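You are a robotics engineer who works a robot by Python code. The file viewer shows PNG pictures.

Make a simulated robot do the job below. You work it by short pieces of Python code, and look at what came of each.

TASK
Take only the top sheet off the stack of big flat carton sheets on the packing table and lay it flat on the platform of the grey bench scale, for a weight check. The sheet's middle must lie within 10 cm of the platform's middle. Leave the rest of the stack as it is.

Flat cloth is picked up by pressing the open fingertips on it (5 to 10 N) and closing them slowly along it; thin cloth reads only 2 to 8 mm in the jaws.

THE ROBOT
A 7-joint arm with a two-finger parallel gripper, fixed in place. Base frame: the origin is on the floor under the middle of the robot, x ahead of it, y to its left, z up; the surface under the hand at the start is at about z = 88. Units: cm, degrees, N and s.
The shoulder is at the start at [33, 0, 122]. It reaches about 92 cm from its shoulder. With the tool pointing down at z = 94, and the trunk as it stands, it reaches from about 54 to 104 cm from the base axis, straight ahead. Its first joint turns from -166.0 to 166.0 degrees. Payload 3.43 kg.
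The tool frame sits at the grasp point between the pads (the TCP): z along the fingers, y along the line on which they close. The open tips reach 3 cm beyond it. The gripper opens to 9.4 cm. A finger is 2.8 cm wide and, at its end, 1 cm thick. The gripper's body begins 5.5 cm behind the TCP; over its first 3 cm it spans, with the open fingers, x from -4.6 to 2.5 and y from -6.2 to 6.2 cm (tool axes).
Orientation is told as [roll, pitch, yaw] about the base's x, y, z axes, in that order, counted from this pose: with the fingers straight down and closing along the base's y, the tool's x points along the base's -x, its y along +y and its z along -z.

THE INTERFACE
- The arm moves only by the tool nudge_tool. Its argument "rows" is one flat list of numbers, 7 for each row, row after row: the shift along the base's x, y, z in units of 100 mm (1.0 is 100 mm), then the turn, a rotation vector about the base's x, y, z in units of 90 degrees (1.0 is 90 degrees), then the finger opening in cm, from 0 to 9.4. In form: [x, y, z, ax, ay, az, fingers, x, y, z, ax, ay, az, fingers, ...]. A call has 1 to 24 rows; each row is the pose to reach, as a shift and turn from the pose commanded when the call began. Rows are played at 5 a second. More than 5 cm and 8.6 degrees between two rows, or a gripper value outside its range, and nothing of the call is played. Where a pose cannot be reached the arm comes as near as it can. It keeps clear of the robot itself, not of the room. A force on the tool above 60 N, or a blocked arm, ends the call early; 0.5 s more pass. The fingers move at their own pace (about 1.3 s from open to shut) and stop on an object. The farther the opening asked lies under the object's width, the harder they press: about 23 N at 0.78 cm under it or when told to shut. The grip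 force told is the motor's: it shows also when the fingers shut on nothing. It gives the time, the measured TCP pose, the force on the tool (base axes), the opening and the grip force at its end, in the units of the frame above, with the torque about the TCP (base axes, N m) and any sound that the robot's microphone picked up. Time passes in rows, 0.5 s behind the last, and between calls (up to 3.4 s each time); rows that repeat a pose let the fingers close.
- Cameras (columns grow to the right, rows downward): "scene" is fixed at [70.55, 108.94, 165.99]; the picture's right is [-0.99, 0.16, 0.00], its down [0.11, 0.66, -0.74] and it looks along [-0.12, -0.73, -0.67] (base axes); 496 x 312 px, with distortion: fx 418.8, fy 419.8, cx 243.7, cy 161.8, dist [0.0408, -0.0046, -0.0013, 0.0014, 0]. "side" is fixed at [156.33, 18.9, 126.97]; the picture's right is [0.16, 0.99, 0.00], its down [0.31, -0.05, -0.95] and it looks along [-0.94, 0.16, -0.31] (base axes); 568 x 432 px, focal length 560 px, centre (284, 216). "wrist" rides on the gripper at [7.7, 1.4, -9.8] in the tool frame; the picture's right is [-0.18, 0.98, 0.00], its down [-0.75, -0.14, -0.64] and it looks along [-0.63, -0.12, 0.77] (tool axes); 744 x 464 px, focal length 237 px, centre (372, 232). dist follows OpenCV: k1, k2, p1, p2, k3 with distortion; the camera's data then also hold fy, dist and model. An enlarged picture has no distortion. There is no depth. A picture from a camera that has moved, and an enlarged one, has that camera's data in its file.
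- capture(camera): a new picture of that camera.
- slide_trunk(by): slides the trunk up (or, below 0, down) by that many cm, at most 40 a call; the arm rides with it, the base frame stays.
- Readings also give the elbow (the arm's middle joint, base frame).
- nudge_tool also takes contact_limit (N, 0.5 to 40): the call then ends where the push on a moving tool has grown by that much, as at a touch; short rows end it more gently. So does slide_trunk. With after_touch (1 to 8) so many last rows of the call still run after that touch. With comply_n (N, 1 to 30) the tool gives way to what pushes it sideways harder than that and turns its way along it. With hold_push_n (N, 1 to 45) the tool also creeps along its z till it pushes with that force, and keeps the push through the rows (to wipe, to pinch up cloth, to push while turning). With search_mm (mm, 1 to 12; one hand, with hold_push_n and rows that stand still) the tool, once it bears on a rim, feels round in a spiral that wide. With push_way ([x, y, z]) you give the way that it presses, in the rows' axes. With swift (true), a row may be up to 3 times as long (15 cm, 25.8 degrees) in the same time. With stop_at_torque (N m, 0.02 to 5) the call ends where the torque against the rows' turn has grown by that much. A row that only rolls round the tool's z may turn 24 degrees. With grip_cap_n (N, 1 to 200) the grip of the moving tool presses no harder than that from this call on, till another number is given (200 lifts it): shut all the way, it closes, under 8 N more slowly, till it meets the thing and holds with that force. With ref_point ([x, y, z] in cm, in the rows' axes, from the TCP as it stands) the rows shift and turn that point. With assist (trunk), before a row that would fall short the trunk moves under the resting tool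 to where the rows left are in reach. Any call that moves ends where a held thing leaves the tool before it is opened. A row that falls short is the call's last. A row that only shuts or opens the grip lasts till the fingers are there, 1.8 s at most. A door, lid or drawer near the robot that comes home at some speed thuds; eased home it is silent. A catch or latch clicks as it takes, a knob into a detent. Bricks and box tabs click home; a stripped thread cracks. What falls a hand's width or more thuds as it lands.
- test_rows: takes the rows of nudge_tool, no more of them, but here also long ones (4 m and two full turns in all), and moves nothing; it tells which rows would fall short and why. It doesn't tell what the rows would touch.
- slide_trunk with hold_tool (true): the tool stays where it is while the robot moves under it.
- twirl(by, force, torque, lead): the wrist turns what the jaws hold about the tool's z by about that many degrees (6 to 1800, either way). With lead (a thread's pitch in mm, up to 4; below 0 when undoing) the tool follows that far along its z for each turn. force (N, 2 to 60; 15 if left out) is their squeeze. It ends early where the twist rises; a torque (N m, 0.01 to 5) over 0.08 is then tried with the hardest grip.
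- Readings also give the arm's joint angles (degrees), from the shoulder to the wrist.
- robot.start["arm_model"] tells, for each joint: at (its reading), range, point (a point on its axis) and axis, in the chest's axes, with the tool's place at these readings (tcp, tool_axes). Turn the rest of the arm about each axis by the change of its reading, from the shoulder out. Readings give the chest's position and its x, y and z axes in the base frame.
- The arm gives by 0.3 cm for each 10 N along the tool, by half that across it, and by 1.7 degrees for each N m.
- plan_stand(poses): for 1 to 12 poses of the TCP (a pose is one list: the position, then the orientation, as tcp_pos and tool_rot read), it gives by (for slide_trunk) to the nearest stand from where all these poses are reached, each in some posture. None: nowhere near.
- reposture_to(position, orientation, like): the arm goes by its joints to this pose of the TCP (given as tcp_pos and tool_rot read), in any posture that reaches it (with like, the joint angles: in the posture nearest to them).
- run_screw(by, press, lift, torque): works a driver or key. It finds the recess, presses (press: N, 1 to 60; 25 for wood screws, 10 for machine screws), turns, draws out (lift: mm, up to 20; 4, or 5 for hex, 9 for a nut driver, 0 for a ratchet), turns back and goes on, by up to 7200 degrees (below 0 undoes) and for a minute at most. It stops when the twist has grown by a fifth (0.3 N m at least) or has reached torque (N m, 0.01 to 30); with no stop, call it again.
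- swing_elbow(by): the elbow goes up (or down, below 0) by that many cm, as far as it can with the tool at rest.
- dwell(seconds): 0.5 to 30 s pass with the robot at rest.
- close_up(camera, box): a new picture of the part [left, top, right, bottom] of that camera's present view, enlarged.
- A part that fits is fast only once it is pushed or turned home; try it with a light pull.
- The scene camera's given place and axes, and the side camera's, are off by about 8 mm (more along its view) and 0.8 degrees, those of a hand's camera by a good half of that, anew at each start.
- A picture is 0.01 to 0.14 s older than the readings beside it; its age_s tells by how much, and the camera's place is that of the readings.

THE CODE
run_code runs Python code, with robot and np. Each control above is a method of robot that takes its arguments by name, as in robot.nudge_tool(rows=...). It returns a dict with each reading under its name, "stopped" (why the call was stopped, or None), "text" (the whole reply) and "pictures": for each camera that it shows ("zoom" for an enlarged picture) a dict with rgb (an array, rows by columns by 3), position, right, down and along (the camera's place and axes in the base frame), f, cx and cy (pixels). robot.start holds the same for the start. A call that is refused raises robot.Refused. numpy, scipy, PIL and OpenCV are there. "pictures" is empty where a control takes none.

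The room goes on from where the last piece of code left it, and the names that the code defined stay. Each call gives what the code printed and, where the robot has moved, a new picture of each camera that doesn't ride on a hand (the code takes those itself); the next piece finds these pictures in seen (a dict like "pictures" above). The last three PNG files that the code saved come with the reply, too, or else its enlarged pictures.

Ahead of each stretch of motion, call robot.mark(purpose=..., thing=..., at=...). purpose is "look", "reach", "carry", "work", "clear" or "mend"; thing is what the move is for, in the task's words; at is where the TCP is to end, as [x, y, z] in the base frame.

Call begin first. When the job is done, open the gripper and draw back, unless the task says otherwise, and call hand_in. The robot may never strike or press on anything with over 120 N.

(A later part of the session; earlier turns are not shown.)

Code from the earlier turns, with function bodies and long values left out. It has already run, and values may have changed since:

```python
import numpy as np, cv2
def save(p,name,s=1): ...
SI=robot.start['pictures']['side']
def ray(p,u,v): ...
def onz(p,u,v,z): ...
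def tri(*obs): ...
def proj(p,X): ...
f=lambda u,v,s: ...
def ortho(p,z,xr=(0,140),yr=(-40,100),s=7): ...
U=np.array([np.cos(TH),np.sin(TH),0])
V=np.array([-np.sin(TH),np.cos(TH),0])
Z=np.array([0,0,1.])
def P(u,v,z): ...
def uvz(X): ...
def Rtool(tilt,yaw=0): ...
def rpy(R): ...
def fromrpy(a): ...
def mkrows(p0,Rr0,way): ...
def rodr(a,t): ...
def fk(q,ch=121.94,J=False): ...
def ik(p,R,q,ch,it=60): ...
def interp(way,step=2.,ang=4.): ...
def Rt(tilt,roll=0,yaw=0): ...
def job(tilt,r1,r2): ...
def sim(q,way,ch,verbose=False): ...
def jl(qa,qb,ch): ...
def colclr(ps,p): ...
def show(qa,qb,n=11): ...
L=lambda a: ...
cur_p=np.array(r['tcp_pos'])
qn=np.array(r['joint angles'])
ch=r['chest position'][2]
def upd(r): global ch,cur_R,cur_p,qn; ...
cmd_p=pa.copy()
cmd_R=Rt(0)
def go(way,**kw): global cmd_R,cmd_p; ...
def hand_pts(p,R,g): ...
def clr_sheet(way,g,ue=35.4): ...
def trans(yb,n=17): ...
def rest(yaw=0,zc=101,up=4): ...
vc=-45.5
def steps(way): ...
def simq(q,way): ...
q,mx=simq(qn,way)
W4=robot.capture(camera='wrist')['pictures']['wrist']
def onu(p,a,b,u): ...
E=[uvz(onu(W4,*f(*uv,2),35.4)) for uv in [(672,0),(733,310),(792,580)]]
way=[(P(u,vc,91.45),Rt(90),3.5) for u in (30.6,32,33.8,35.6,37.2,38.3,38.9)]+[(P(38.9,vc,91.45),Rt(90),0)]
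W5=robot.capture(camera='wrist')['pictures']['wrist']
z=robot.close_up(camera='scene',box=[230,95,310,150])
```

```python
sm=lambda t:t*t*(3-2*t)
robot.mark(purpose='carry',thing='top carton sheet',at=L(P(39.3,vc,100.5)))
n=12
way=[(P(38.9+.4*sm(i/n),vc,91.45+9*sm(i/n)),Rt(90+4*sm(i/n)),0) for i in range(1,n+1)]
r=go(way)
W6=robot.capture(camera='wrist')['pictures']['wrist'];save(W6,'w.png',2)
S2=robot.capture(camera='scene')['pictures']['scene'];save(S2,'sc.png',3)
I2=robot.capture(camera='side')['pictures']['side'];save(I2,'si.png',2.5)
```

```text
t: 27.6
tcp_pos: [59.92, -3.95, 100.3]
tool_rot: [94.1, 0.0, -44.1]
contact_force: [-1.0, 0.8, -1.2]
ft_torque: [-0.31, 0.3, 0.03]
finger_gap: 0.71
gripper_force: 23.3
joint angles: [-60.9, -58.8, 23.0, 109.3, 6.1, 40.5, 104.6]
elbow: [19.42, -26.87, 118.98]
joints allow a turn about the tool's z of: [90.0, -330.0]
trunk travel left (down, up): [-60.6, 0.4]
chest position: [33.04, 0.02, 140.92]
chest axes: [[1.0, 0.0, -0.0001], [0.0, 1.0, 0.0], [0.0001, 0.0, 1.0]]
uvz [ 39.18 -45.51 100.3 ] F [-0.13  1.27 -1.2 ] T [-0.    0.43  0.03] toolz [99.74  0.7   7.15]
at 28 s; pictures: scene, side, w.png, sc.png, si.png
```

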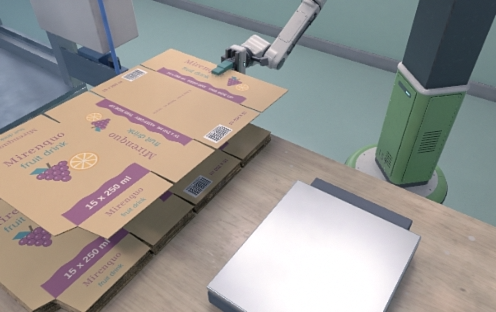

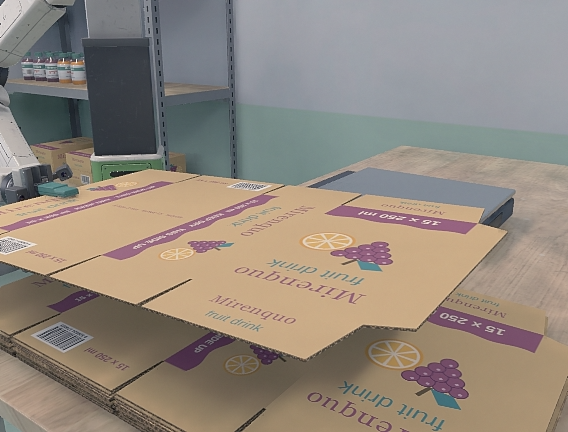

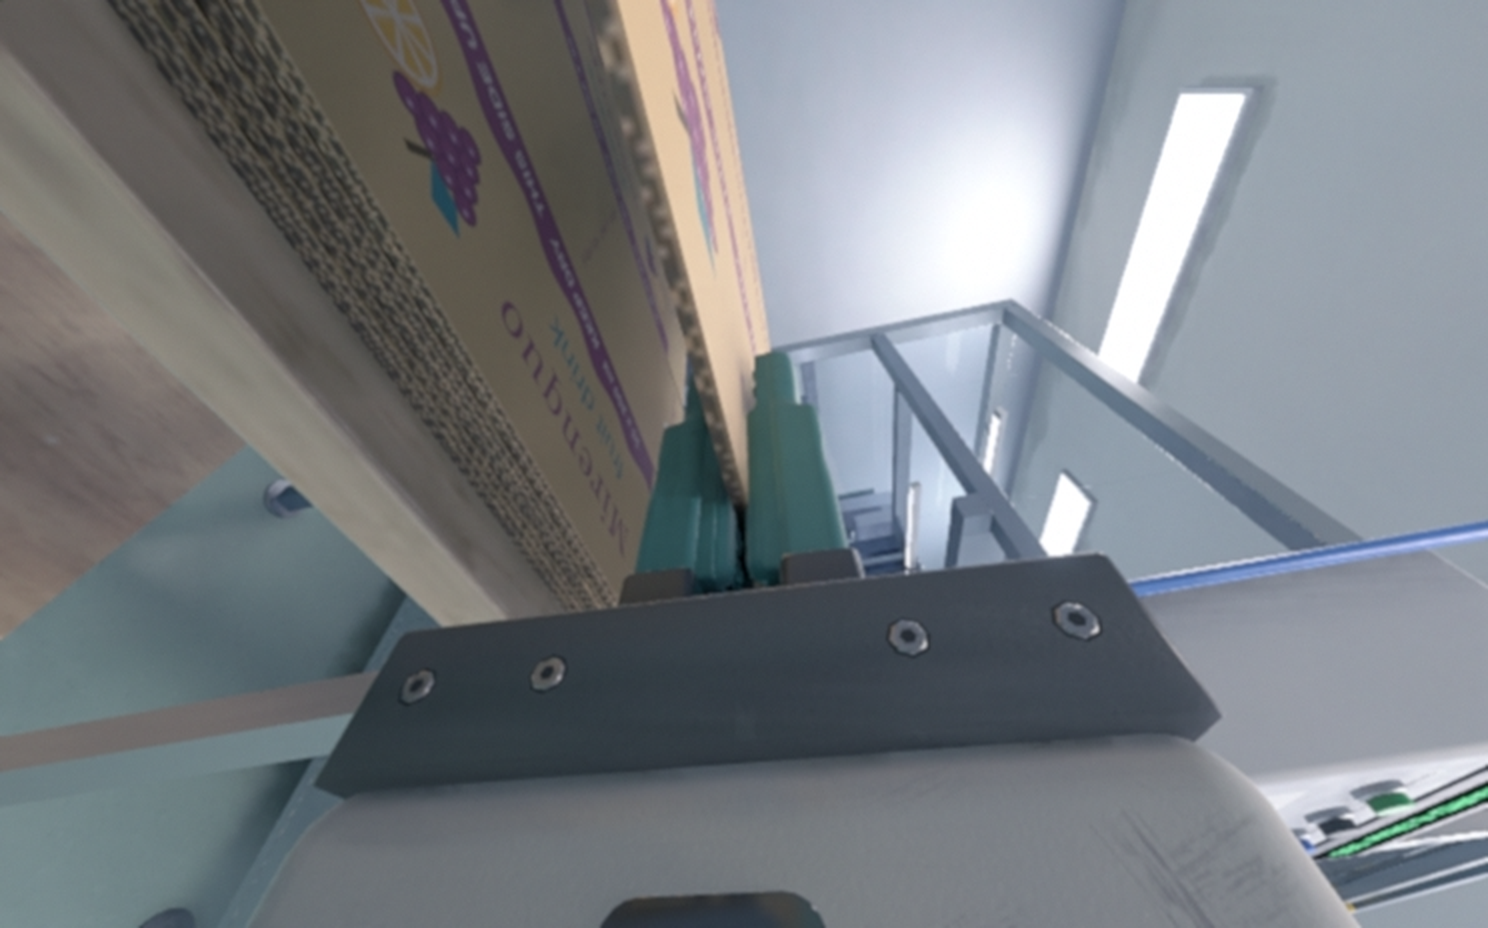

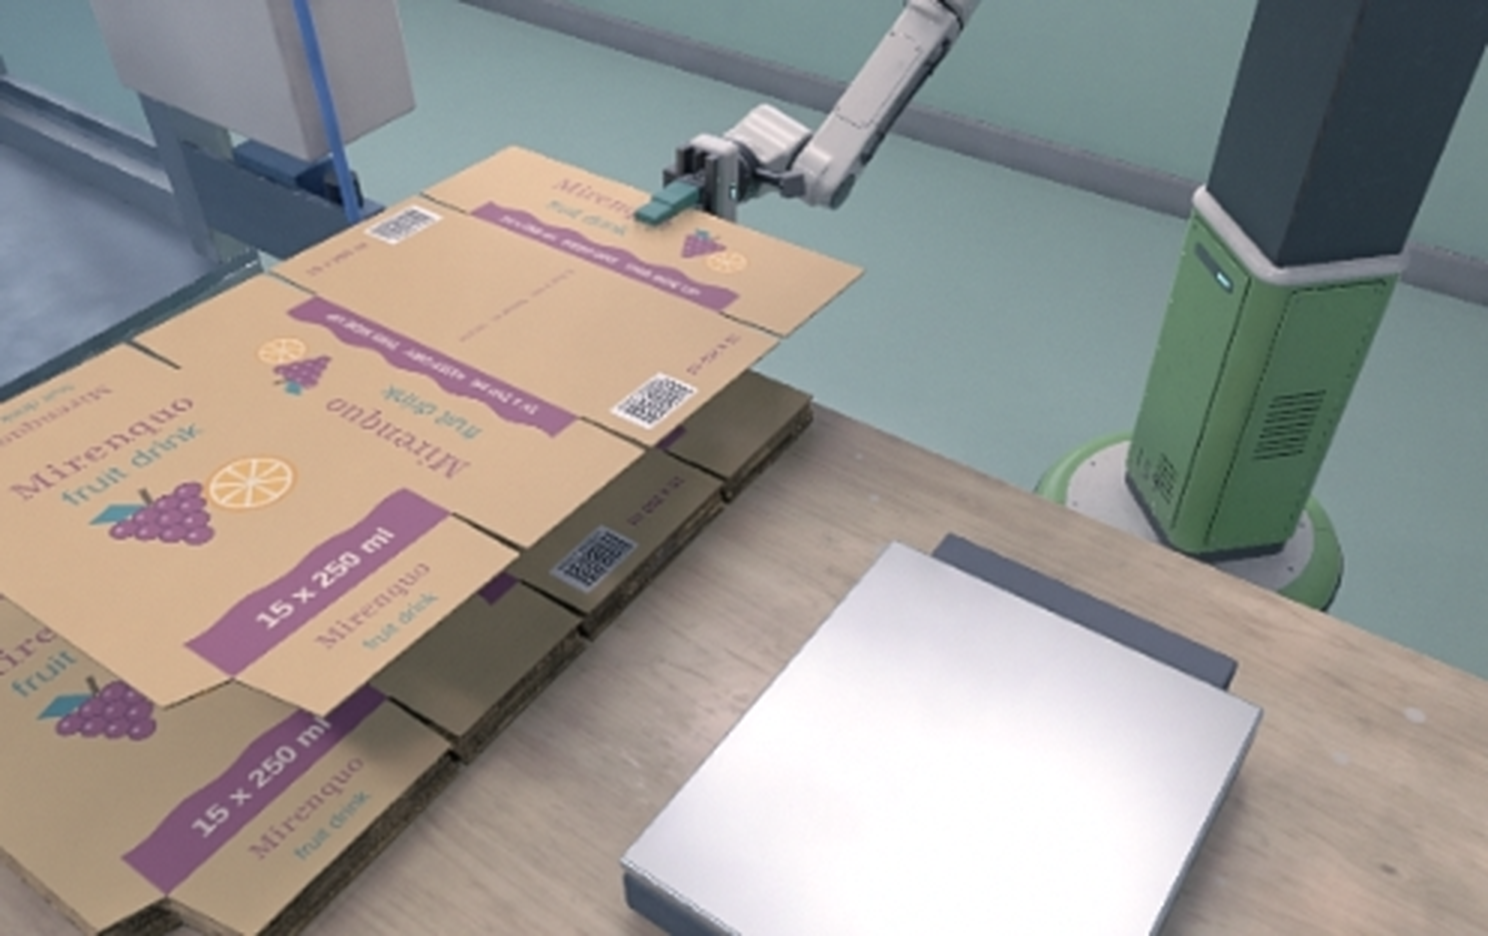

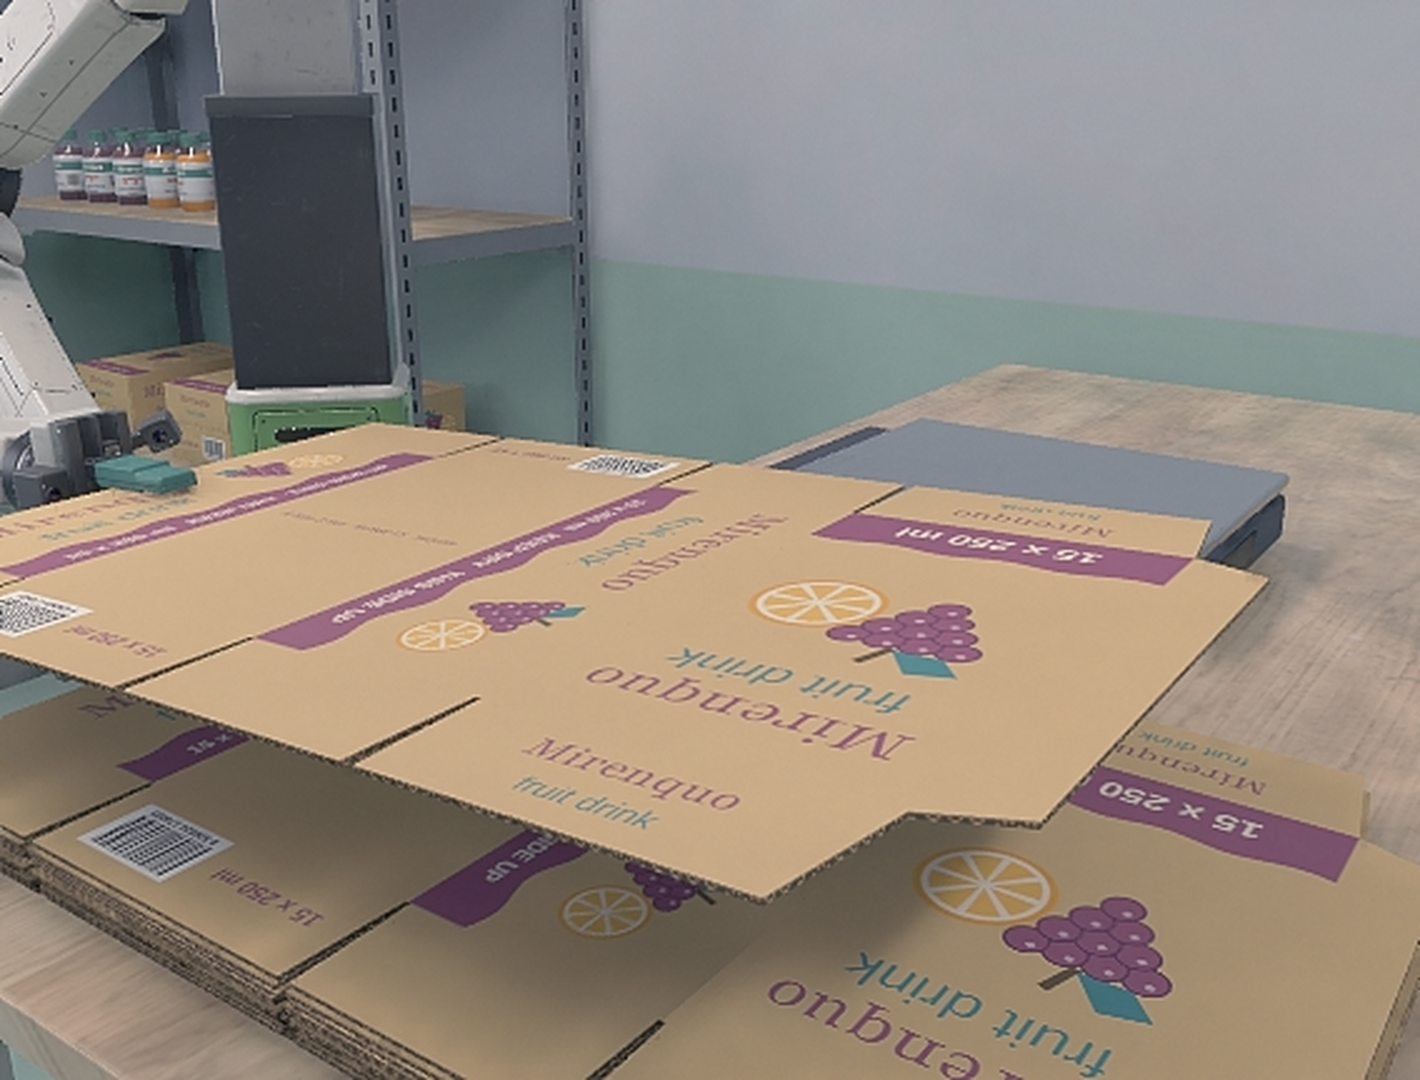

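```python
for k,a,b in [('NL',(864,269),(381,422)),('s1',(782,337),(501,437)),('s2',(648,448),(712,463)),('s3',(520,551),(905,486)),('flapL',(321,715),(1210,520)),('farL',(163,706),(1268,578)),('s3R',(132,341),(348,760)),('s2R',(266,273),(124,688))]:
    X,e=tri((S2,*f(*a,3)),(I2,*f(*b,2.5)));print(k,uvz(X),e)
print('far scale corner',uvz(onz(SI,*f(1289,474,2.5),94.6)))
C=P(79.1,9.7,0);D=33.2
def carry(yaw,n=24,zend=97.6,up=2.5):
    a=np.radians(yaw);d=np.cos(a)*U+np.sin(a)*V;pe=C-D*d;way=[]
    for i in range(1,n+1):
        t=i/n;s=sm(t);p=cmd_p+(pe-cmd_p)*s;k=sm(np.clip((t-.65)/.35,0,1))
        p[2]=cmd_p[2]+(zend-cmd_p[2])*k
        way.append((p,Rt(94+(up-4)*k,0,yaw*s),0))
    return way,pe,d
for yaw in (0,3,5,8,12):
    way,pe,d=carry(yaw,21)
    way+=[(pe+Z*95.3,Rt(90,0,yaw),0),(pe+Z*95.3-9*d,Rt(90,0,yaw),3),(pe+Z*99-13*d,Rt(90,0,yaw),3)]
    print(yaw,steps(way[:21]),simq(qn,way[:21]),robot.test_rows(rows=mkrows(cmd_p,cmd_R,way))['text'][:160])
```

```text
NL [ 36.91 -22.84 100.83] [0.65, 0.65]
s1 [ 50.6  -23.01 101.29] [0.31, 0.31]
s2 [ 69.95 -22.74 102.13] [0.24, 0.24]
s3 [ 84.62 -22.67 102.86] [0.17, 0.17]
flapL [102.95 -22.14 103.87] [0.31, 0.31]
farL [108.12 -30.44 104.  ] [0.34, 0.34]
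s3R [ 84.57 -67.25 102.54] [0.02, 0.02]
s2R [ 70.41 -67.45 101.92] [0.05, 0.05]
far scale corner [97.07 25.02 94.6 ]
0 (np.float64(3.967938893899796), np.float64(0.30353943604374506)) (array([ -2.31, -58.44, -53.95,  87.43, -10.39,  43.46,  53.99]), np.float64(6.257174949550855)) every row is in reach
3 (np.float64(3.8452262232755867), np.float64(0.32599072660635103)) (array([ -6.41, -56.9 , -52.13,  91.55, -10.9 ,  39.46,  57.04]), np.float64(5.997599635127697)) every row is in reach
5 (np.float64(3.7640914441432116), np.float64(0.37567454998230065)) (array([ -9.23, -55.72, -50.82,  94.07, -11.15,  36.94,  59.12]), np.float64(5.81182368131182)) every row is in reach
8 (np.float64(3.643747808106422), np.float64(0.5709966526293093)) (array([-13.66, -53.74, -48.64,  97.53, -11.38,  33.38,  62.33]), np.float64(5.560966282514473)) every row is in reach
12 (np.float64(3.4866283737361297), np.float64(0.8564949789439594)) (array([-20.04, -50.79, -45.18, 101.54, -11.44,  29.1 ,  66.76]), np.float64(5.175681271228095)) every row is in reach
at 28 s; pictures: scene, side
```

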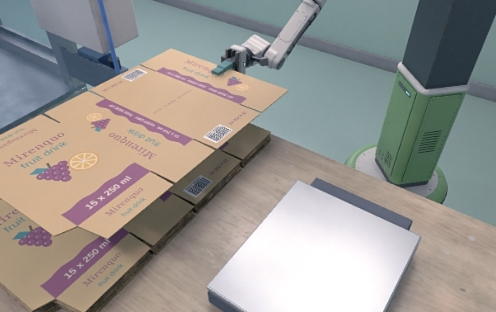

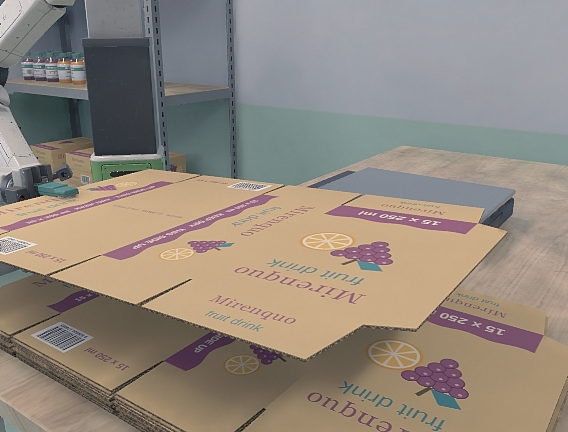

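```python
D=33.0;yaw=5
way,pe,d=carry(yaw,24,97.2,2.2)
robot.mark(purpose='carry',thing='top carton sheet onto the scale platform',at=L(pe+Z*95.15))
r=go(way)
if not r['stopped'] and np.linalg.norm(cur_p-cmd_p)<1:
    n=7
    way=[(pe+Z*(97.2-2.05*sm(i/n)),Rt(92.2-2.0*sm(i/n),0,yaw),0) for i in range(1,n+1)]
    r=go(way,contact_limit=4)
W7=robot.capture(camera='wrist')['pictures']['wrist'];save(W7,'w.png',2)
S3=robot.capture(camera='scene')['pictures']['scene'];save(S3,'sc.png',3)
z=robot.close_up(camera='side',box=[200,80,568,330]); save(z['pictures']['zoom'],'a.png',2.5)
```

```text
t: 32.9
tcp_pos: [27.37, 37.75, 96.93]
tool_rot: [92.1, -0.1, -39.3]
contact_force: [0.5, 0.2, -0.9]
ft_torque: [-0.35, 0.28, -0.01]
finger_gap: 0.71
gripper_force: 22.8
joint angles: [-14.6, -51.1, -53.5, 95.8, 3.5, 35.0, 48.2]
elbow: [5.59, -4.11, 115.89]
joints allow a turn about the tool's z of: [170.0, 0.0]
trunk travel left (down, up): [-60.6, 0.4]
chest position: [32.99, -0.05, 141.05]
chest axes: [[1.0, 0.0, 0.0], [0.0, 1.0, -0.0001], [0.0, 0.0001, 1.0]]
uvz [46.11  6.94 96.93] F [ 0.49 -0.22 -0.9 ] T [-0.05  0.45 -0.01] toolz [99.52  9.06  3.66]
t: 34.8
tcp_pos: [27.42, 37.9, 95.01]
tool_rot: [90.3, 0.0, -39.4]
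contact_force: [-0.5, 0.4, 0.4]
ft_torque: [-0.1, 0.08, 0.1]
finger_gap: 0.64
gripper_force: 23.0
joint angles: [-13.4, -50.1, -53.4, 93.0, 4.6, 35.1, 48.2]
elbow: [5.92, -3.29, 115.82]
joints allow a turn about the tool's z of: [170.0, -10.0]
trunk travel left (down, up): [-60.6, 0.4]
chest position: [32.98, -0.05, 141.05]
chest axes: [[1.0, 0.0, 0.0], [0.0, 1.0, -0.0001], [0.0, 0.0001, 1.0]]
uvz [46.25  7.01 95.01] F [-0.07  0.64  0.4 ] T [-0.01  0.13  0.1 ] toolz [99.6   8.89  0.52]
at 35 s; pictures: scene, side, w.png, sc.png, a.png
```

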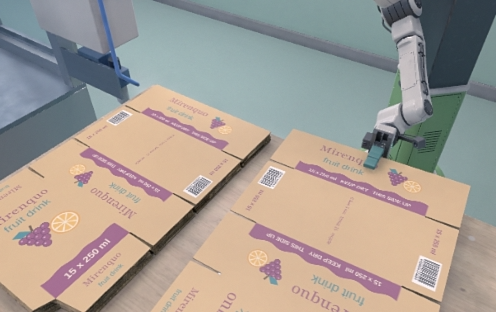

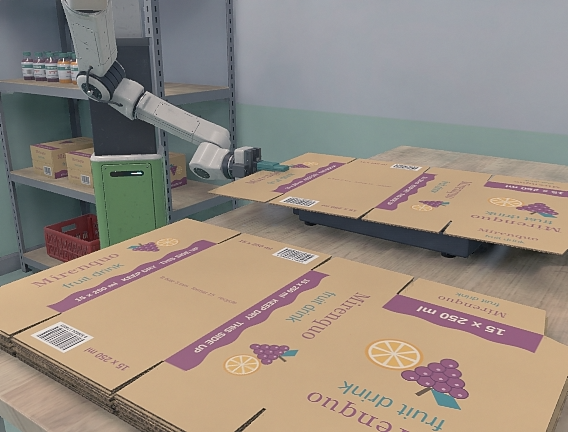

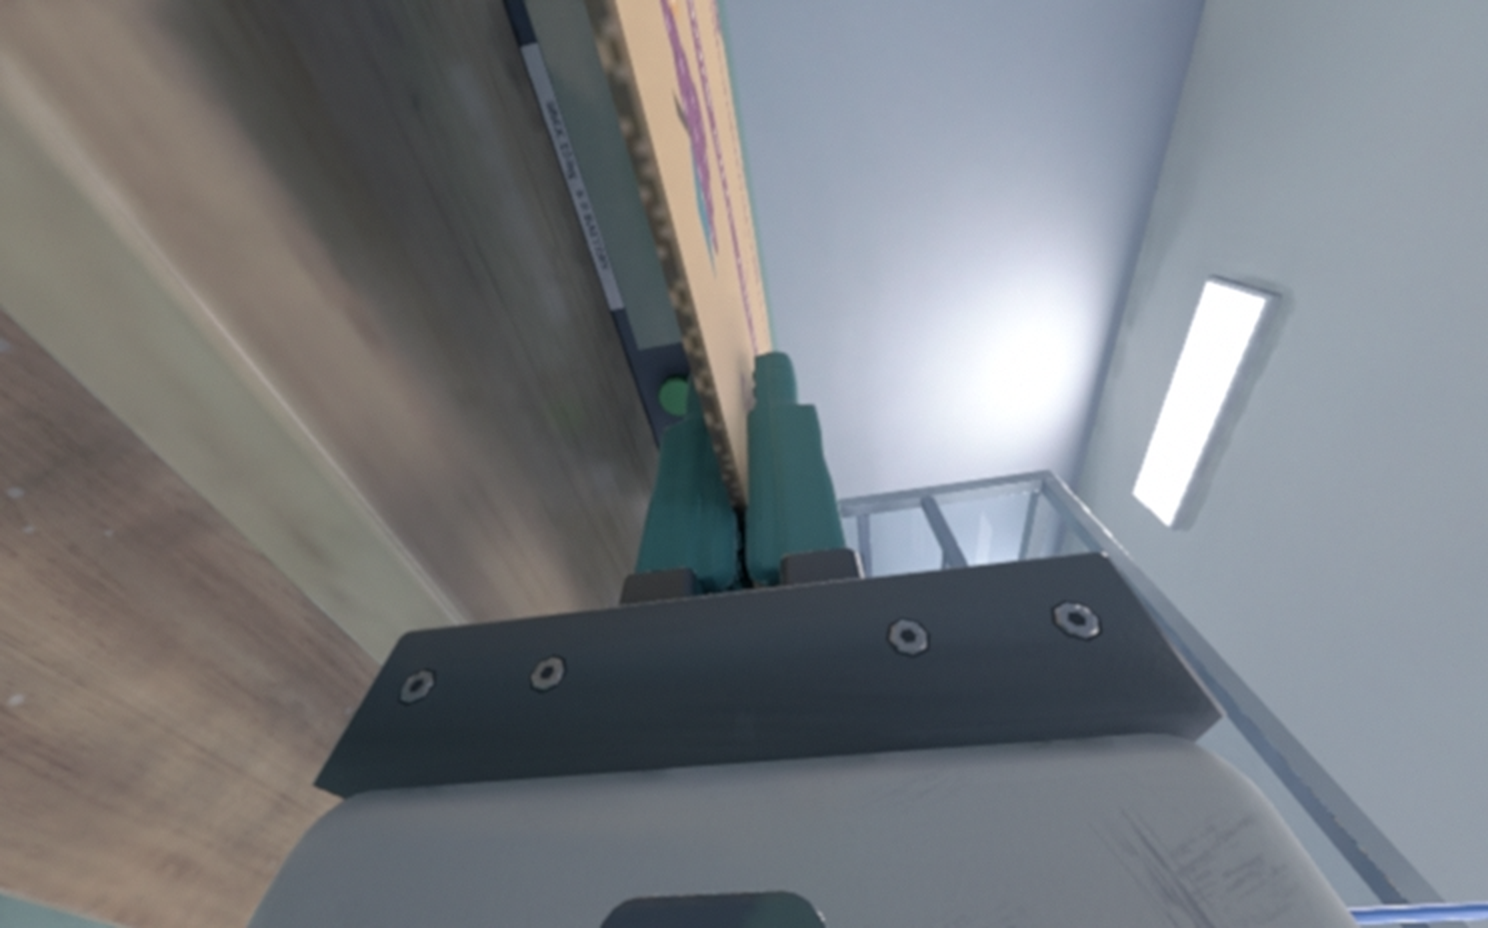

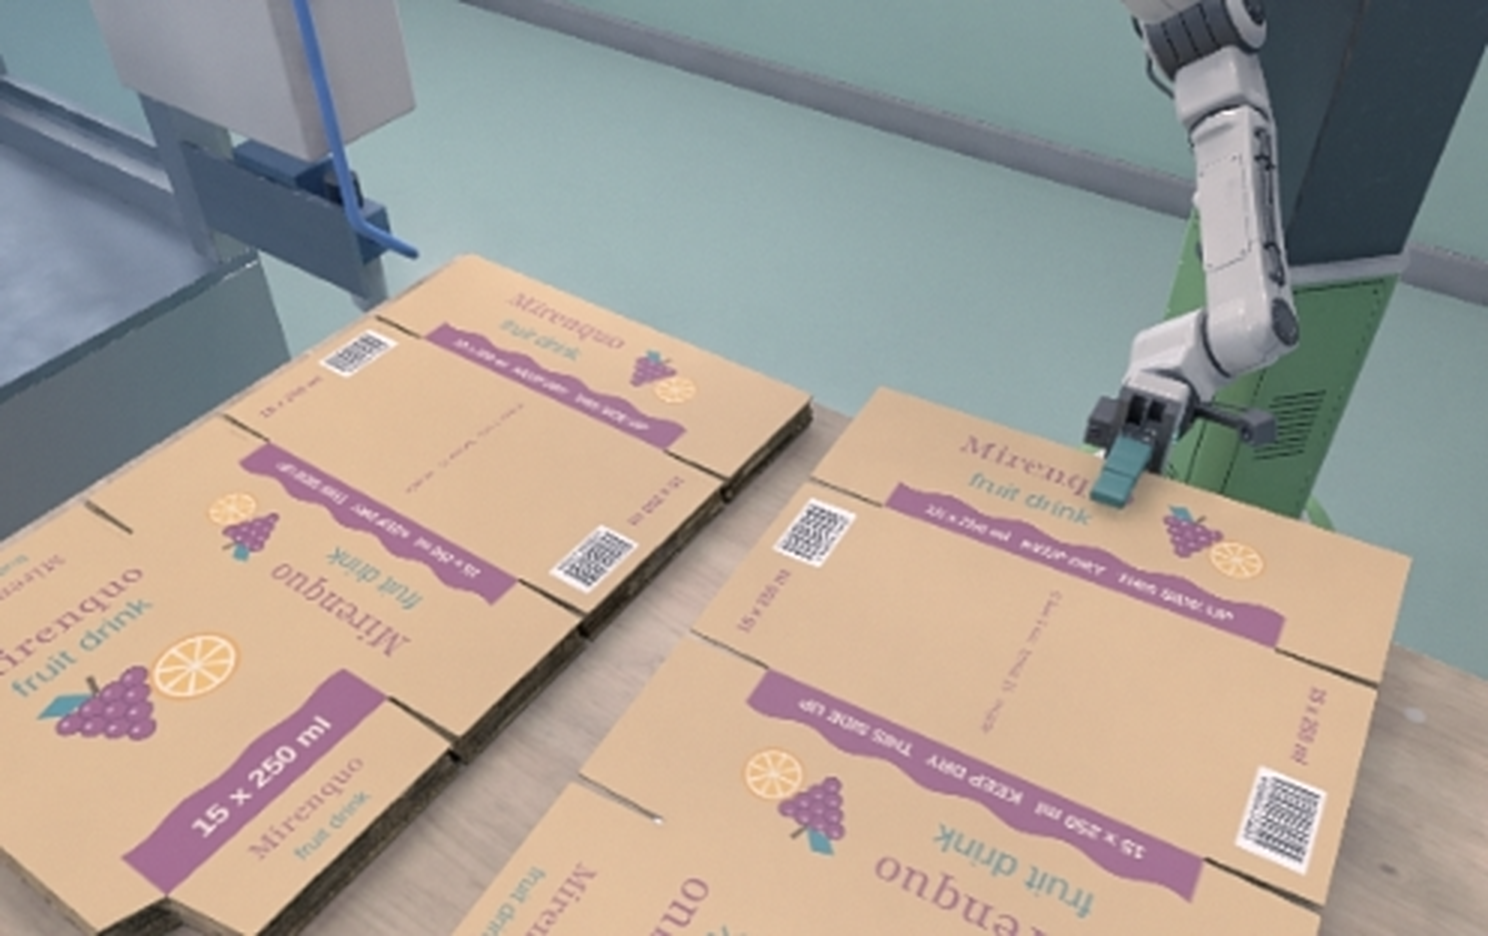

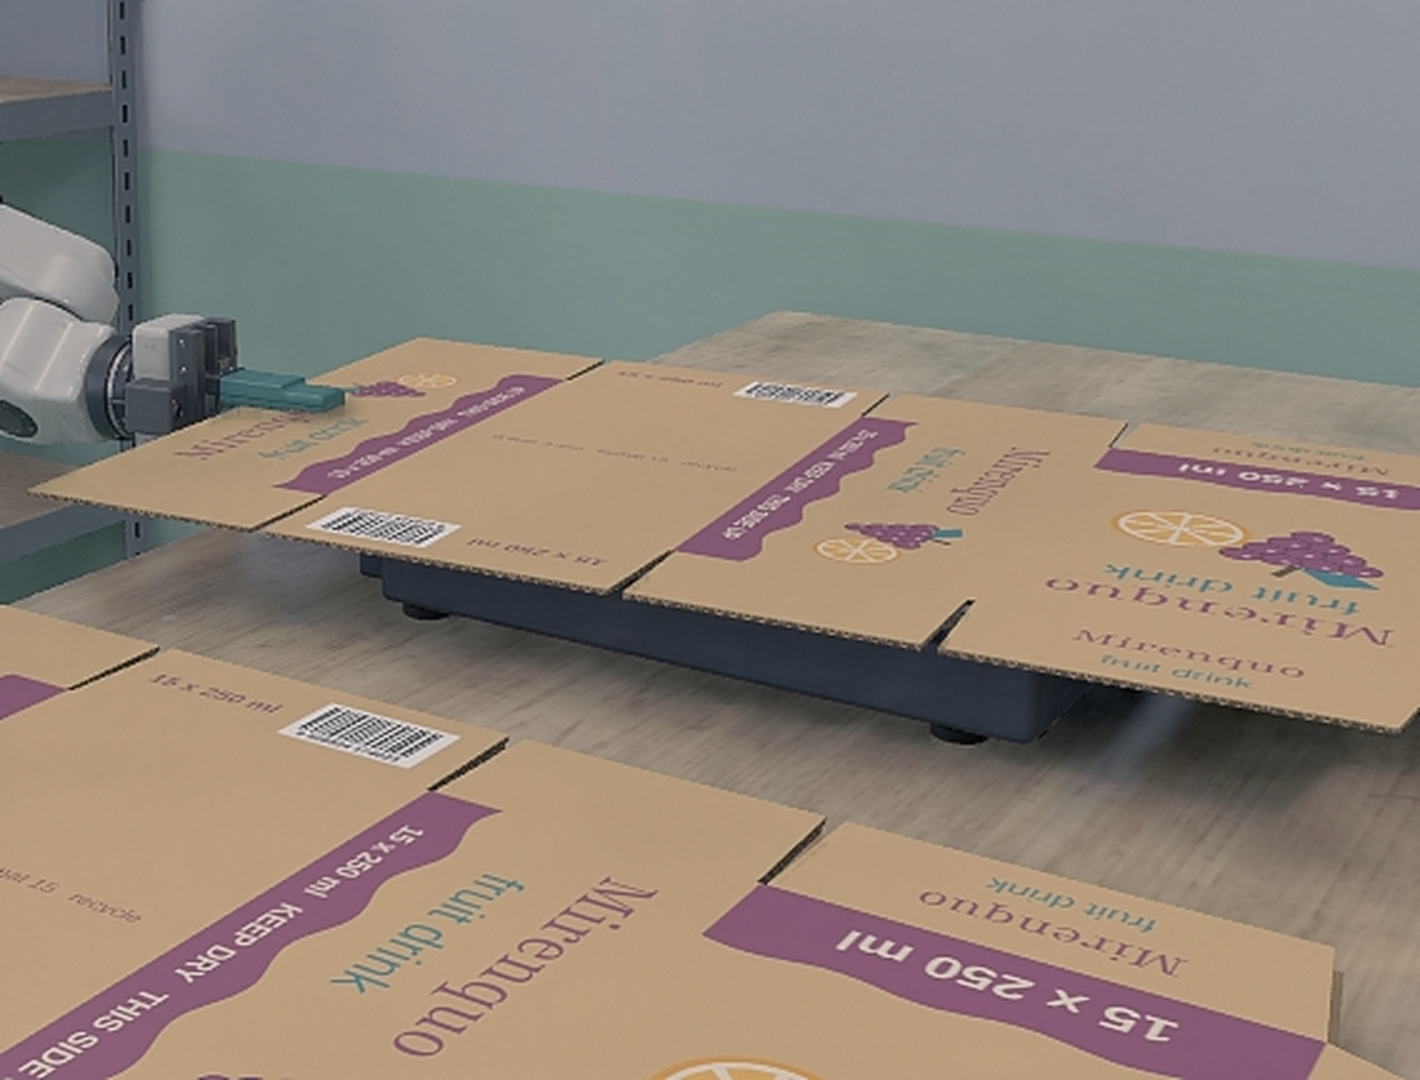

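```python
p0=cmd_p.copy();R1=cmd_R
back=[(0,0,0),(.5,0,0),(1.8,0,0),(3.8,0,0),(6.2,.2,0),(8.7,1,.1),(11,2.6,.8),(13,4.8,2),(14.6,7.2,3.4),(15.6,9.1,4.5),(16,10,5)]
way=[(p0-d*a-V*b+Z*c,R1,4.5) for a,b,c in back]
t=robot.test_rows(rows=mkrows(cmd_p,cmd_R,way))['text'];print(t,steps(way))
q,mx=simq(qn,way);print(q,fk(q,ch)[2][3:6])
if t.startswith('every row'):
    robot.mark(purpose='clear',thing='top carton sheet',at=L(way[-1][0]))
    r=go(way)
    W8=robot.capture(camera='wrist')['pictures']['wrist'];save(W8,'w.png',2)
    S4=robot.capture(camera='scene')['pictures']['scene'];save(S4,'sc.png',3)
    I4=robot.capture(camera='side')['pictures']['side'];save(I4,'si.png',2.5)
```

```text
every row is in reach (np.float64(3.323698322077291), np.float64(0.0))
[-46.38 -66.   -38.23 114.28  15.76  45.25  43.53] [[  8.82 -22.05 123.28]
 [  6.85 -14.11 115.65]
 [ 11.45   2.58 100.08]]
t: 38.3
tcp_pos: [24.13, 18.26, 99.94]
tool_rot: [90.3, 0.0, -39.3]
contact_force: [0.1, 1.1, -1.0]
ft_torque: [0.0, -0.06, 0.0]
finger_gap: 4.45
gripper_force: 0.0
joint angles: [-45.8, -66.3, -38.0, 113.4, 14.3, 45.8, 44.9]
elbow: [8.46, -22.01, 123.46]
joints allow a turn about the tool's z of: [170.0, -210.0]
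trunk travel left (down, up): [-60.6, 0.4]
chest position: [32.97, -0.05, 141.05]
chest axes: [[1.0, 0.0, 0.0], [0.0, 1.0, -0.0001], [0.0, 0.0001, 1.0]]
uvz [29.94 -4.41 99.94] F [ 0.85  0.7  -1.  ] T [-0.04 -0.04  0.  ] toolz [99.59  9.06  0.52]
at 38 s; pictures: scene, side, w.png, sc.png, si.png
```

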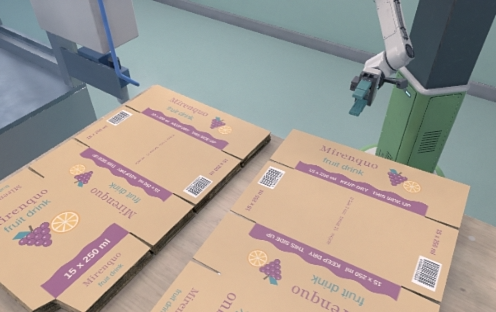

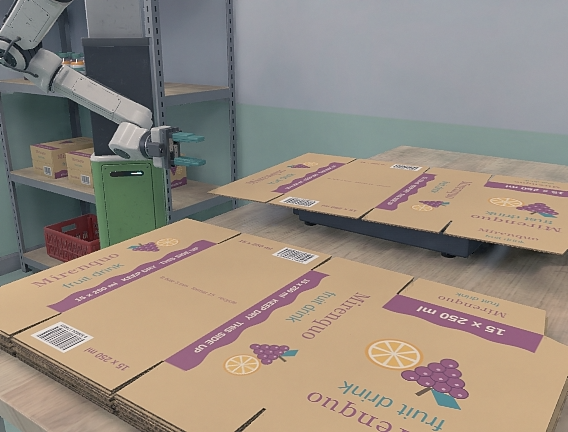

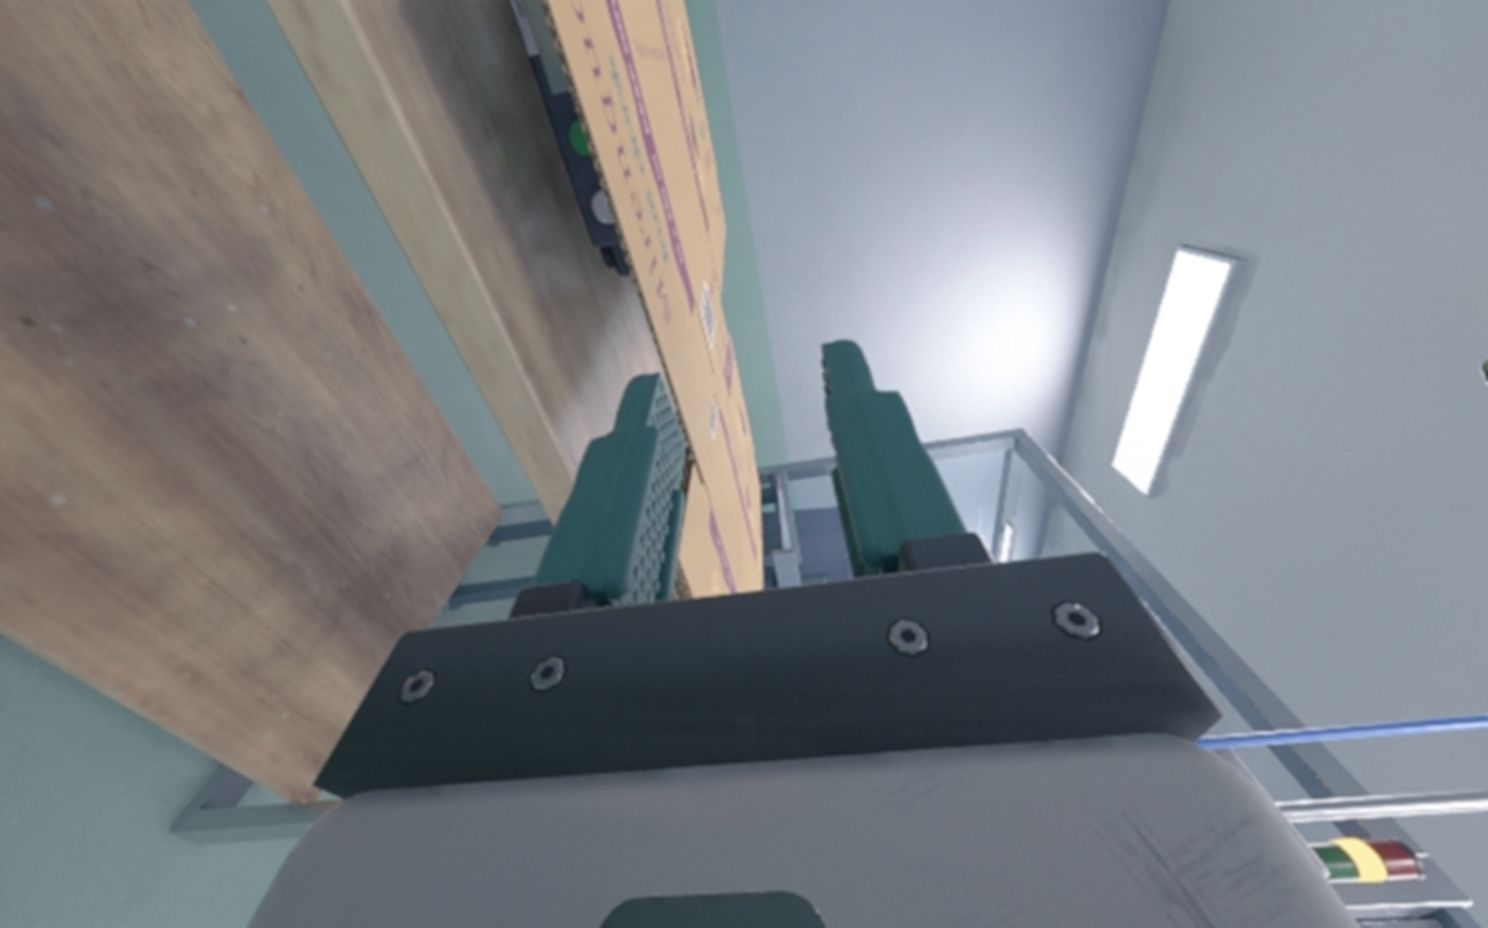

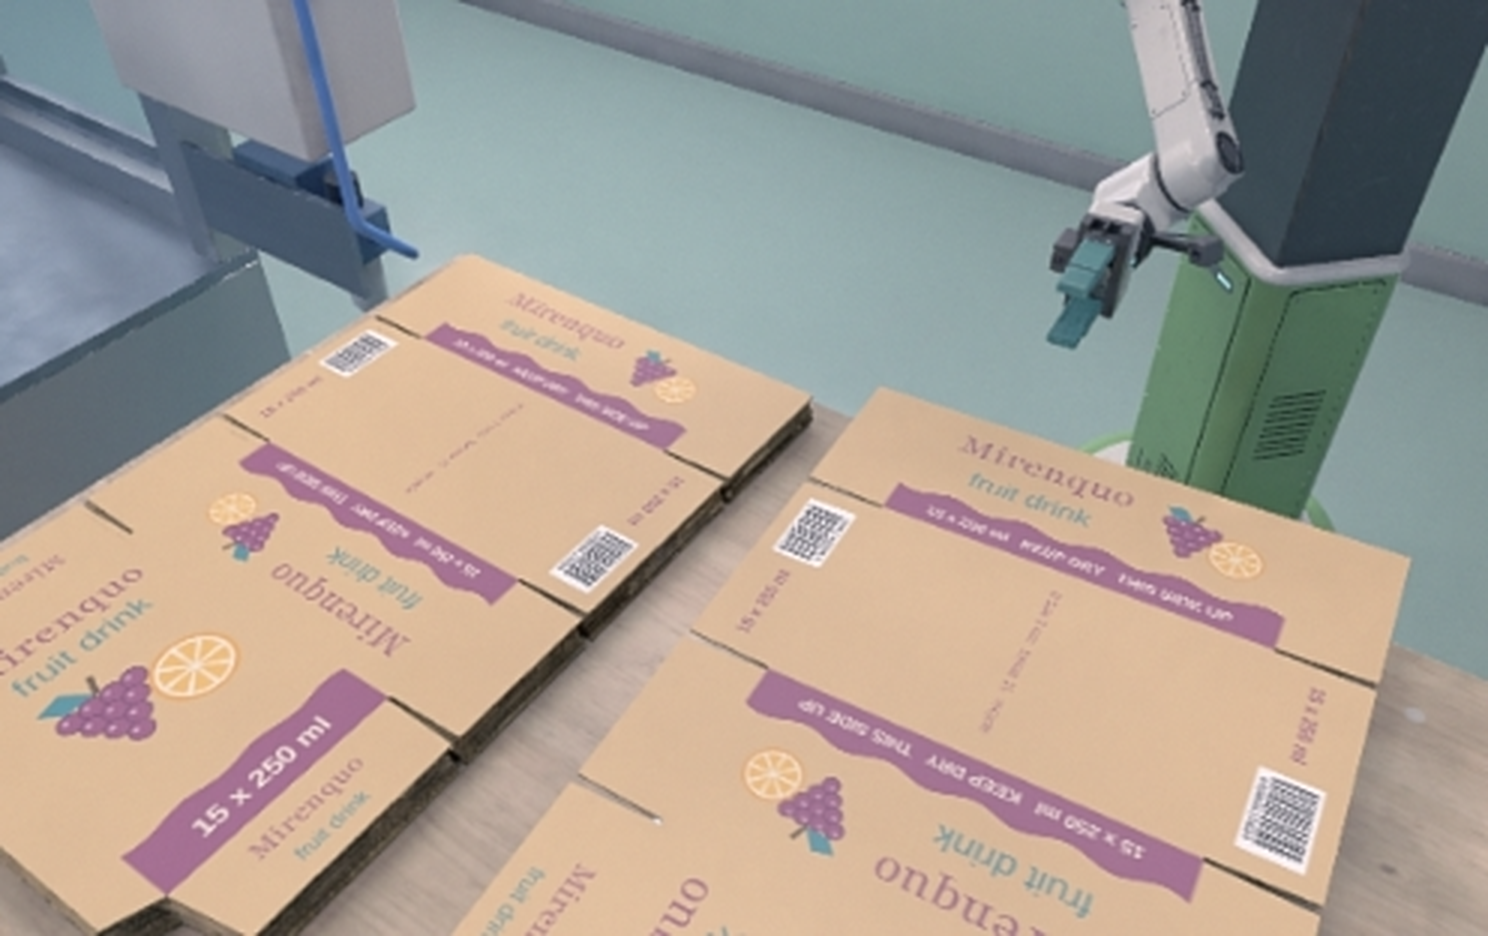

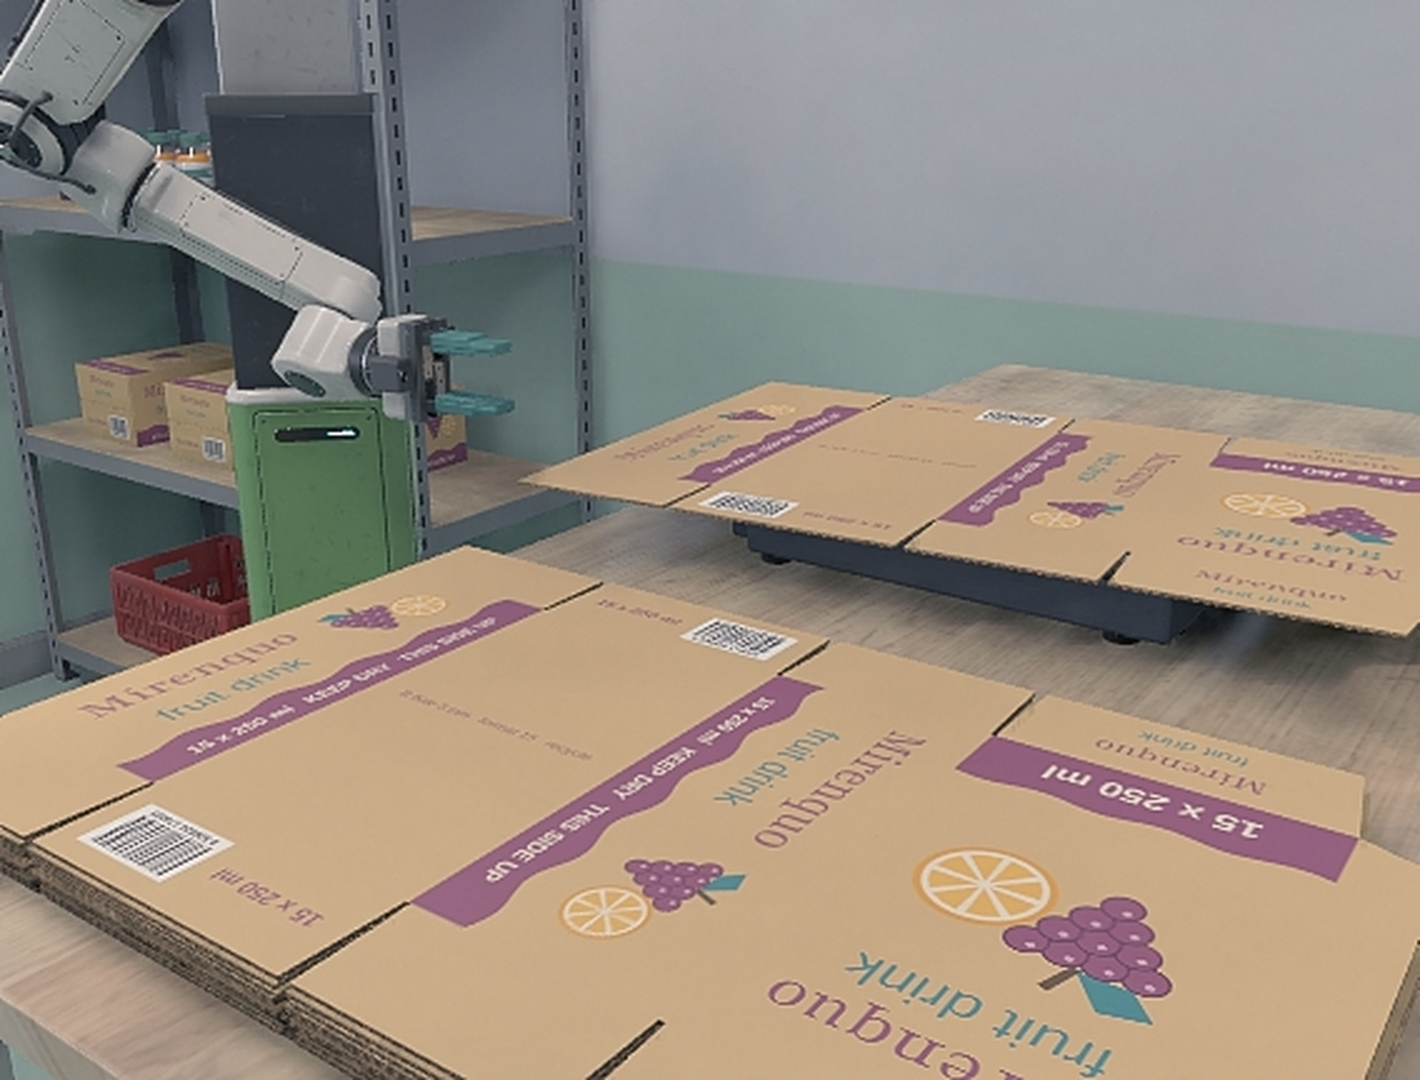

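```python
M={}
for k,a,b in [('NR',(881,386),(521,481)),('NL',(1410,559),(768,381)),('s2R',(692,632),(902,545)),('s2L',(1322,908),(1075,419)),('s3R',(579,777),(1103,581))]:
    X,e=tri((S4,*f(*a,3)),(I4,*f(*b,2.5)));M[k]=X;print(k,uvz(X),e)
n0=(M['NR']+M['NL'])/2;m=(M['s2R']+M['s2L'])/2;ax=(m-n0)/np.linalg.norm(m-n0);mid=n0+36.2*ax
pl=(np.array([26.03,61.11,95.28])+np.array([70.93,65.35,94.61]))/2
print(mid,pl,np.linalg.norm((mid-pl)[:2]))
```

```text
NR [ 45.28 -15.6   95.47] [0.61, 0.61]
NL [41.09 28.73 95.77] [0.57, 0.57]
s2R [ 78.88 -12.13  95.29] [0.59, 0.59]
s2L [74.65 31.94 95.47] [0.68, 0.68]
s3R [ 93.3  -10.84  95.08] [0.56, 0.56]
[48.28 63.61 95.36] [48.48 63.23 94.94] 0.4275787786156437
at 38 s; pictures: none, as the robot has not moved
```

Request:
hand_in()

```text
Handed in.
```

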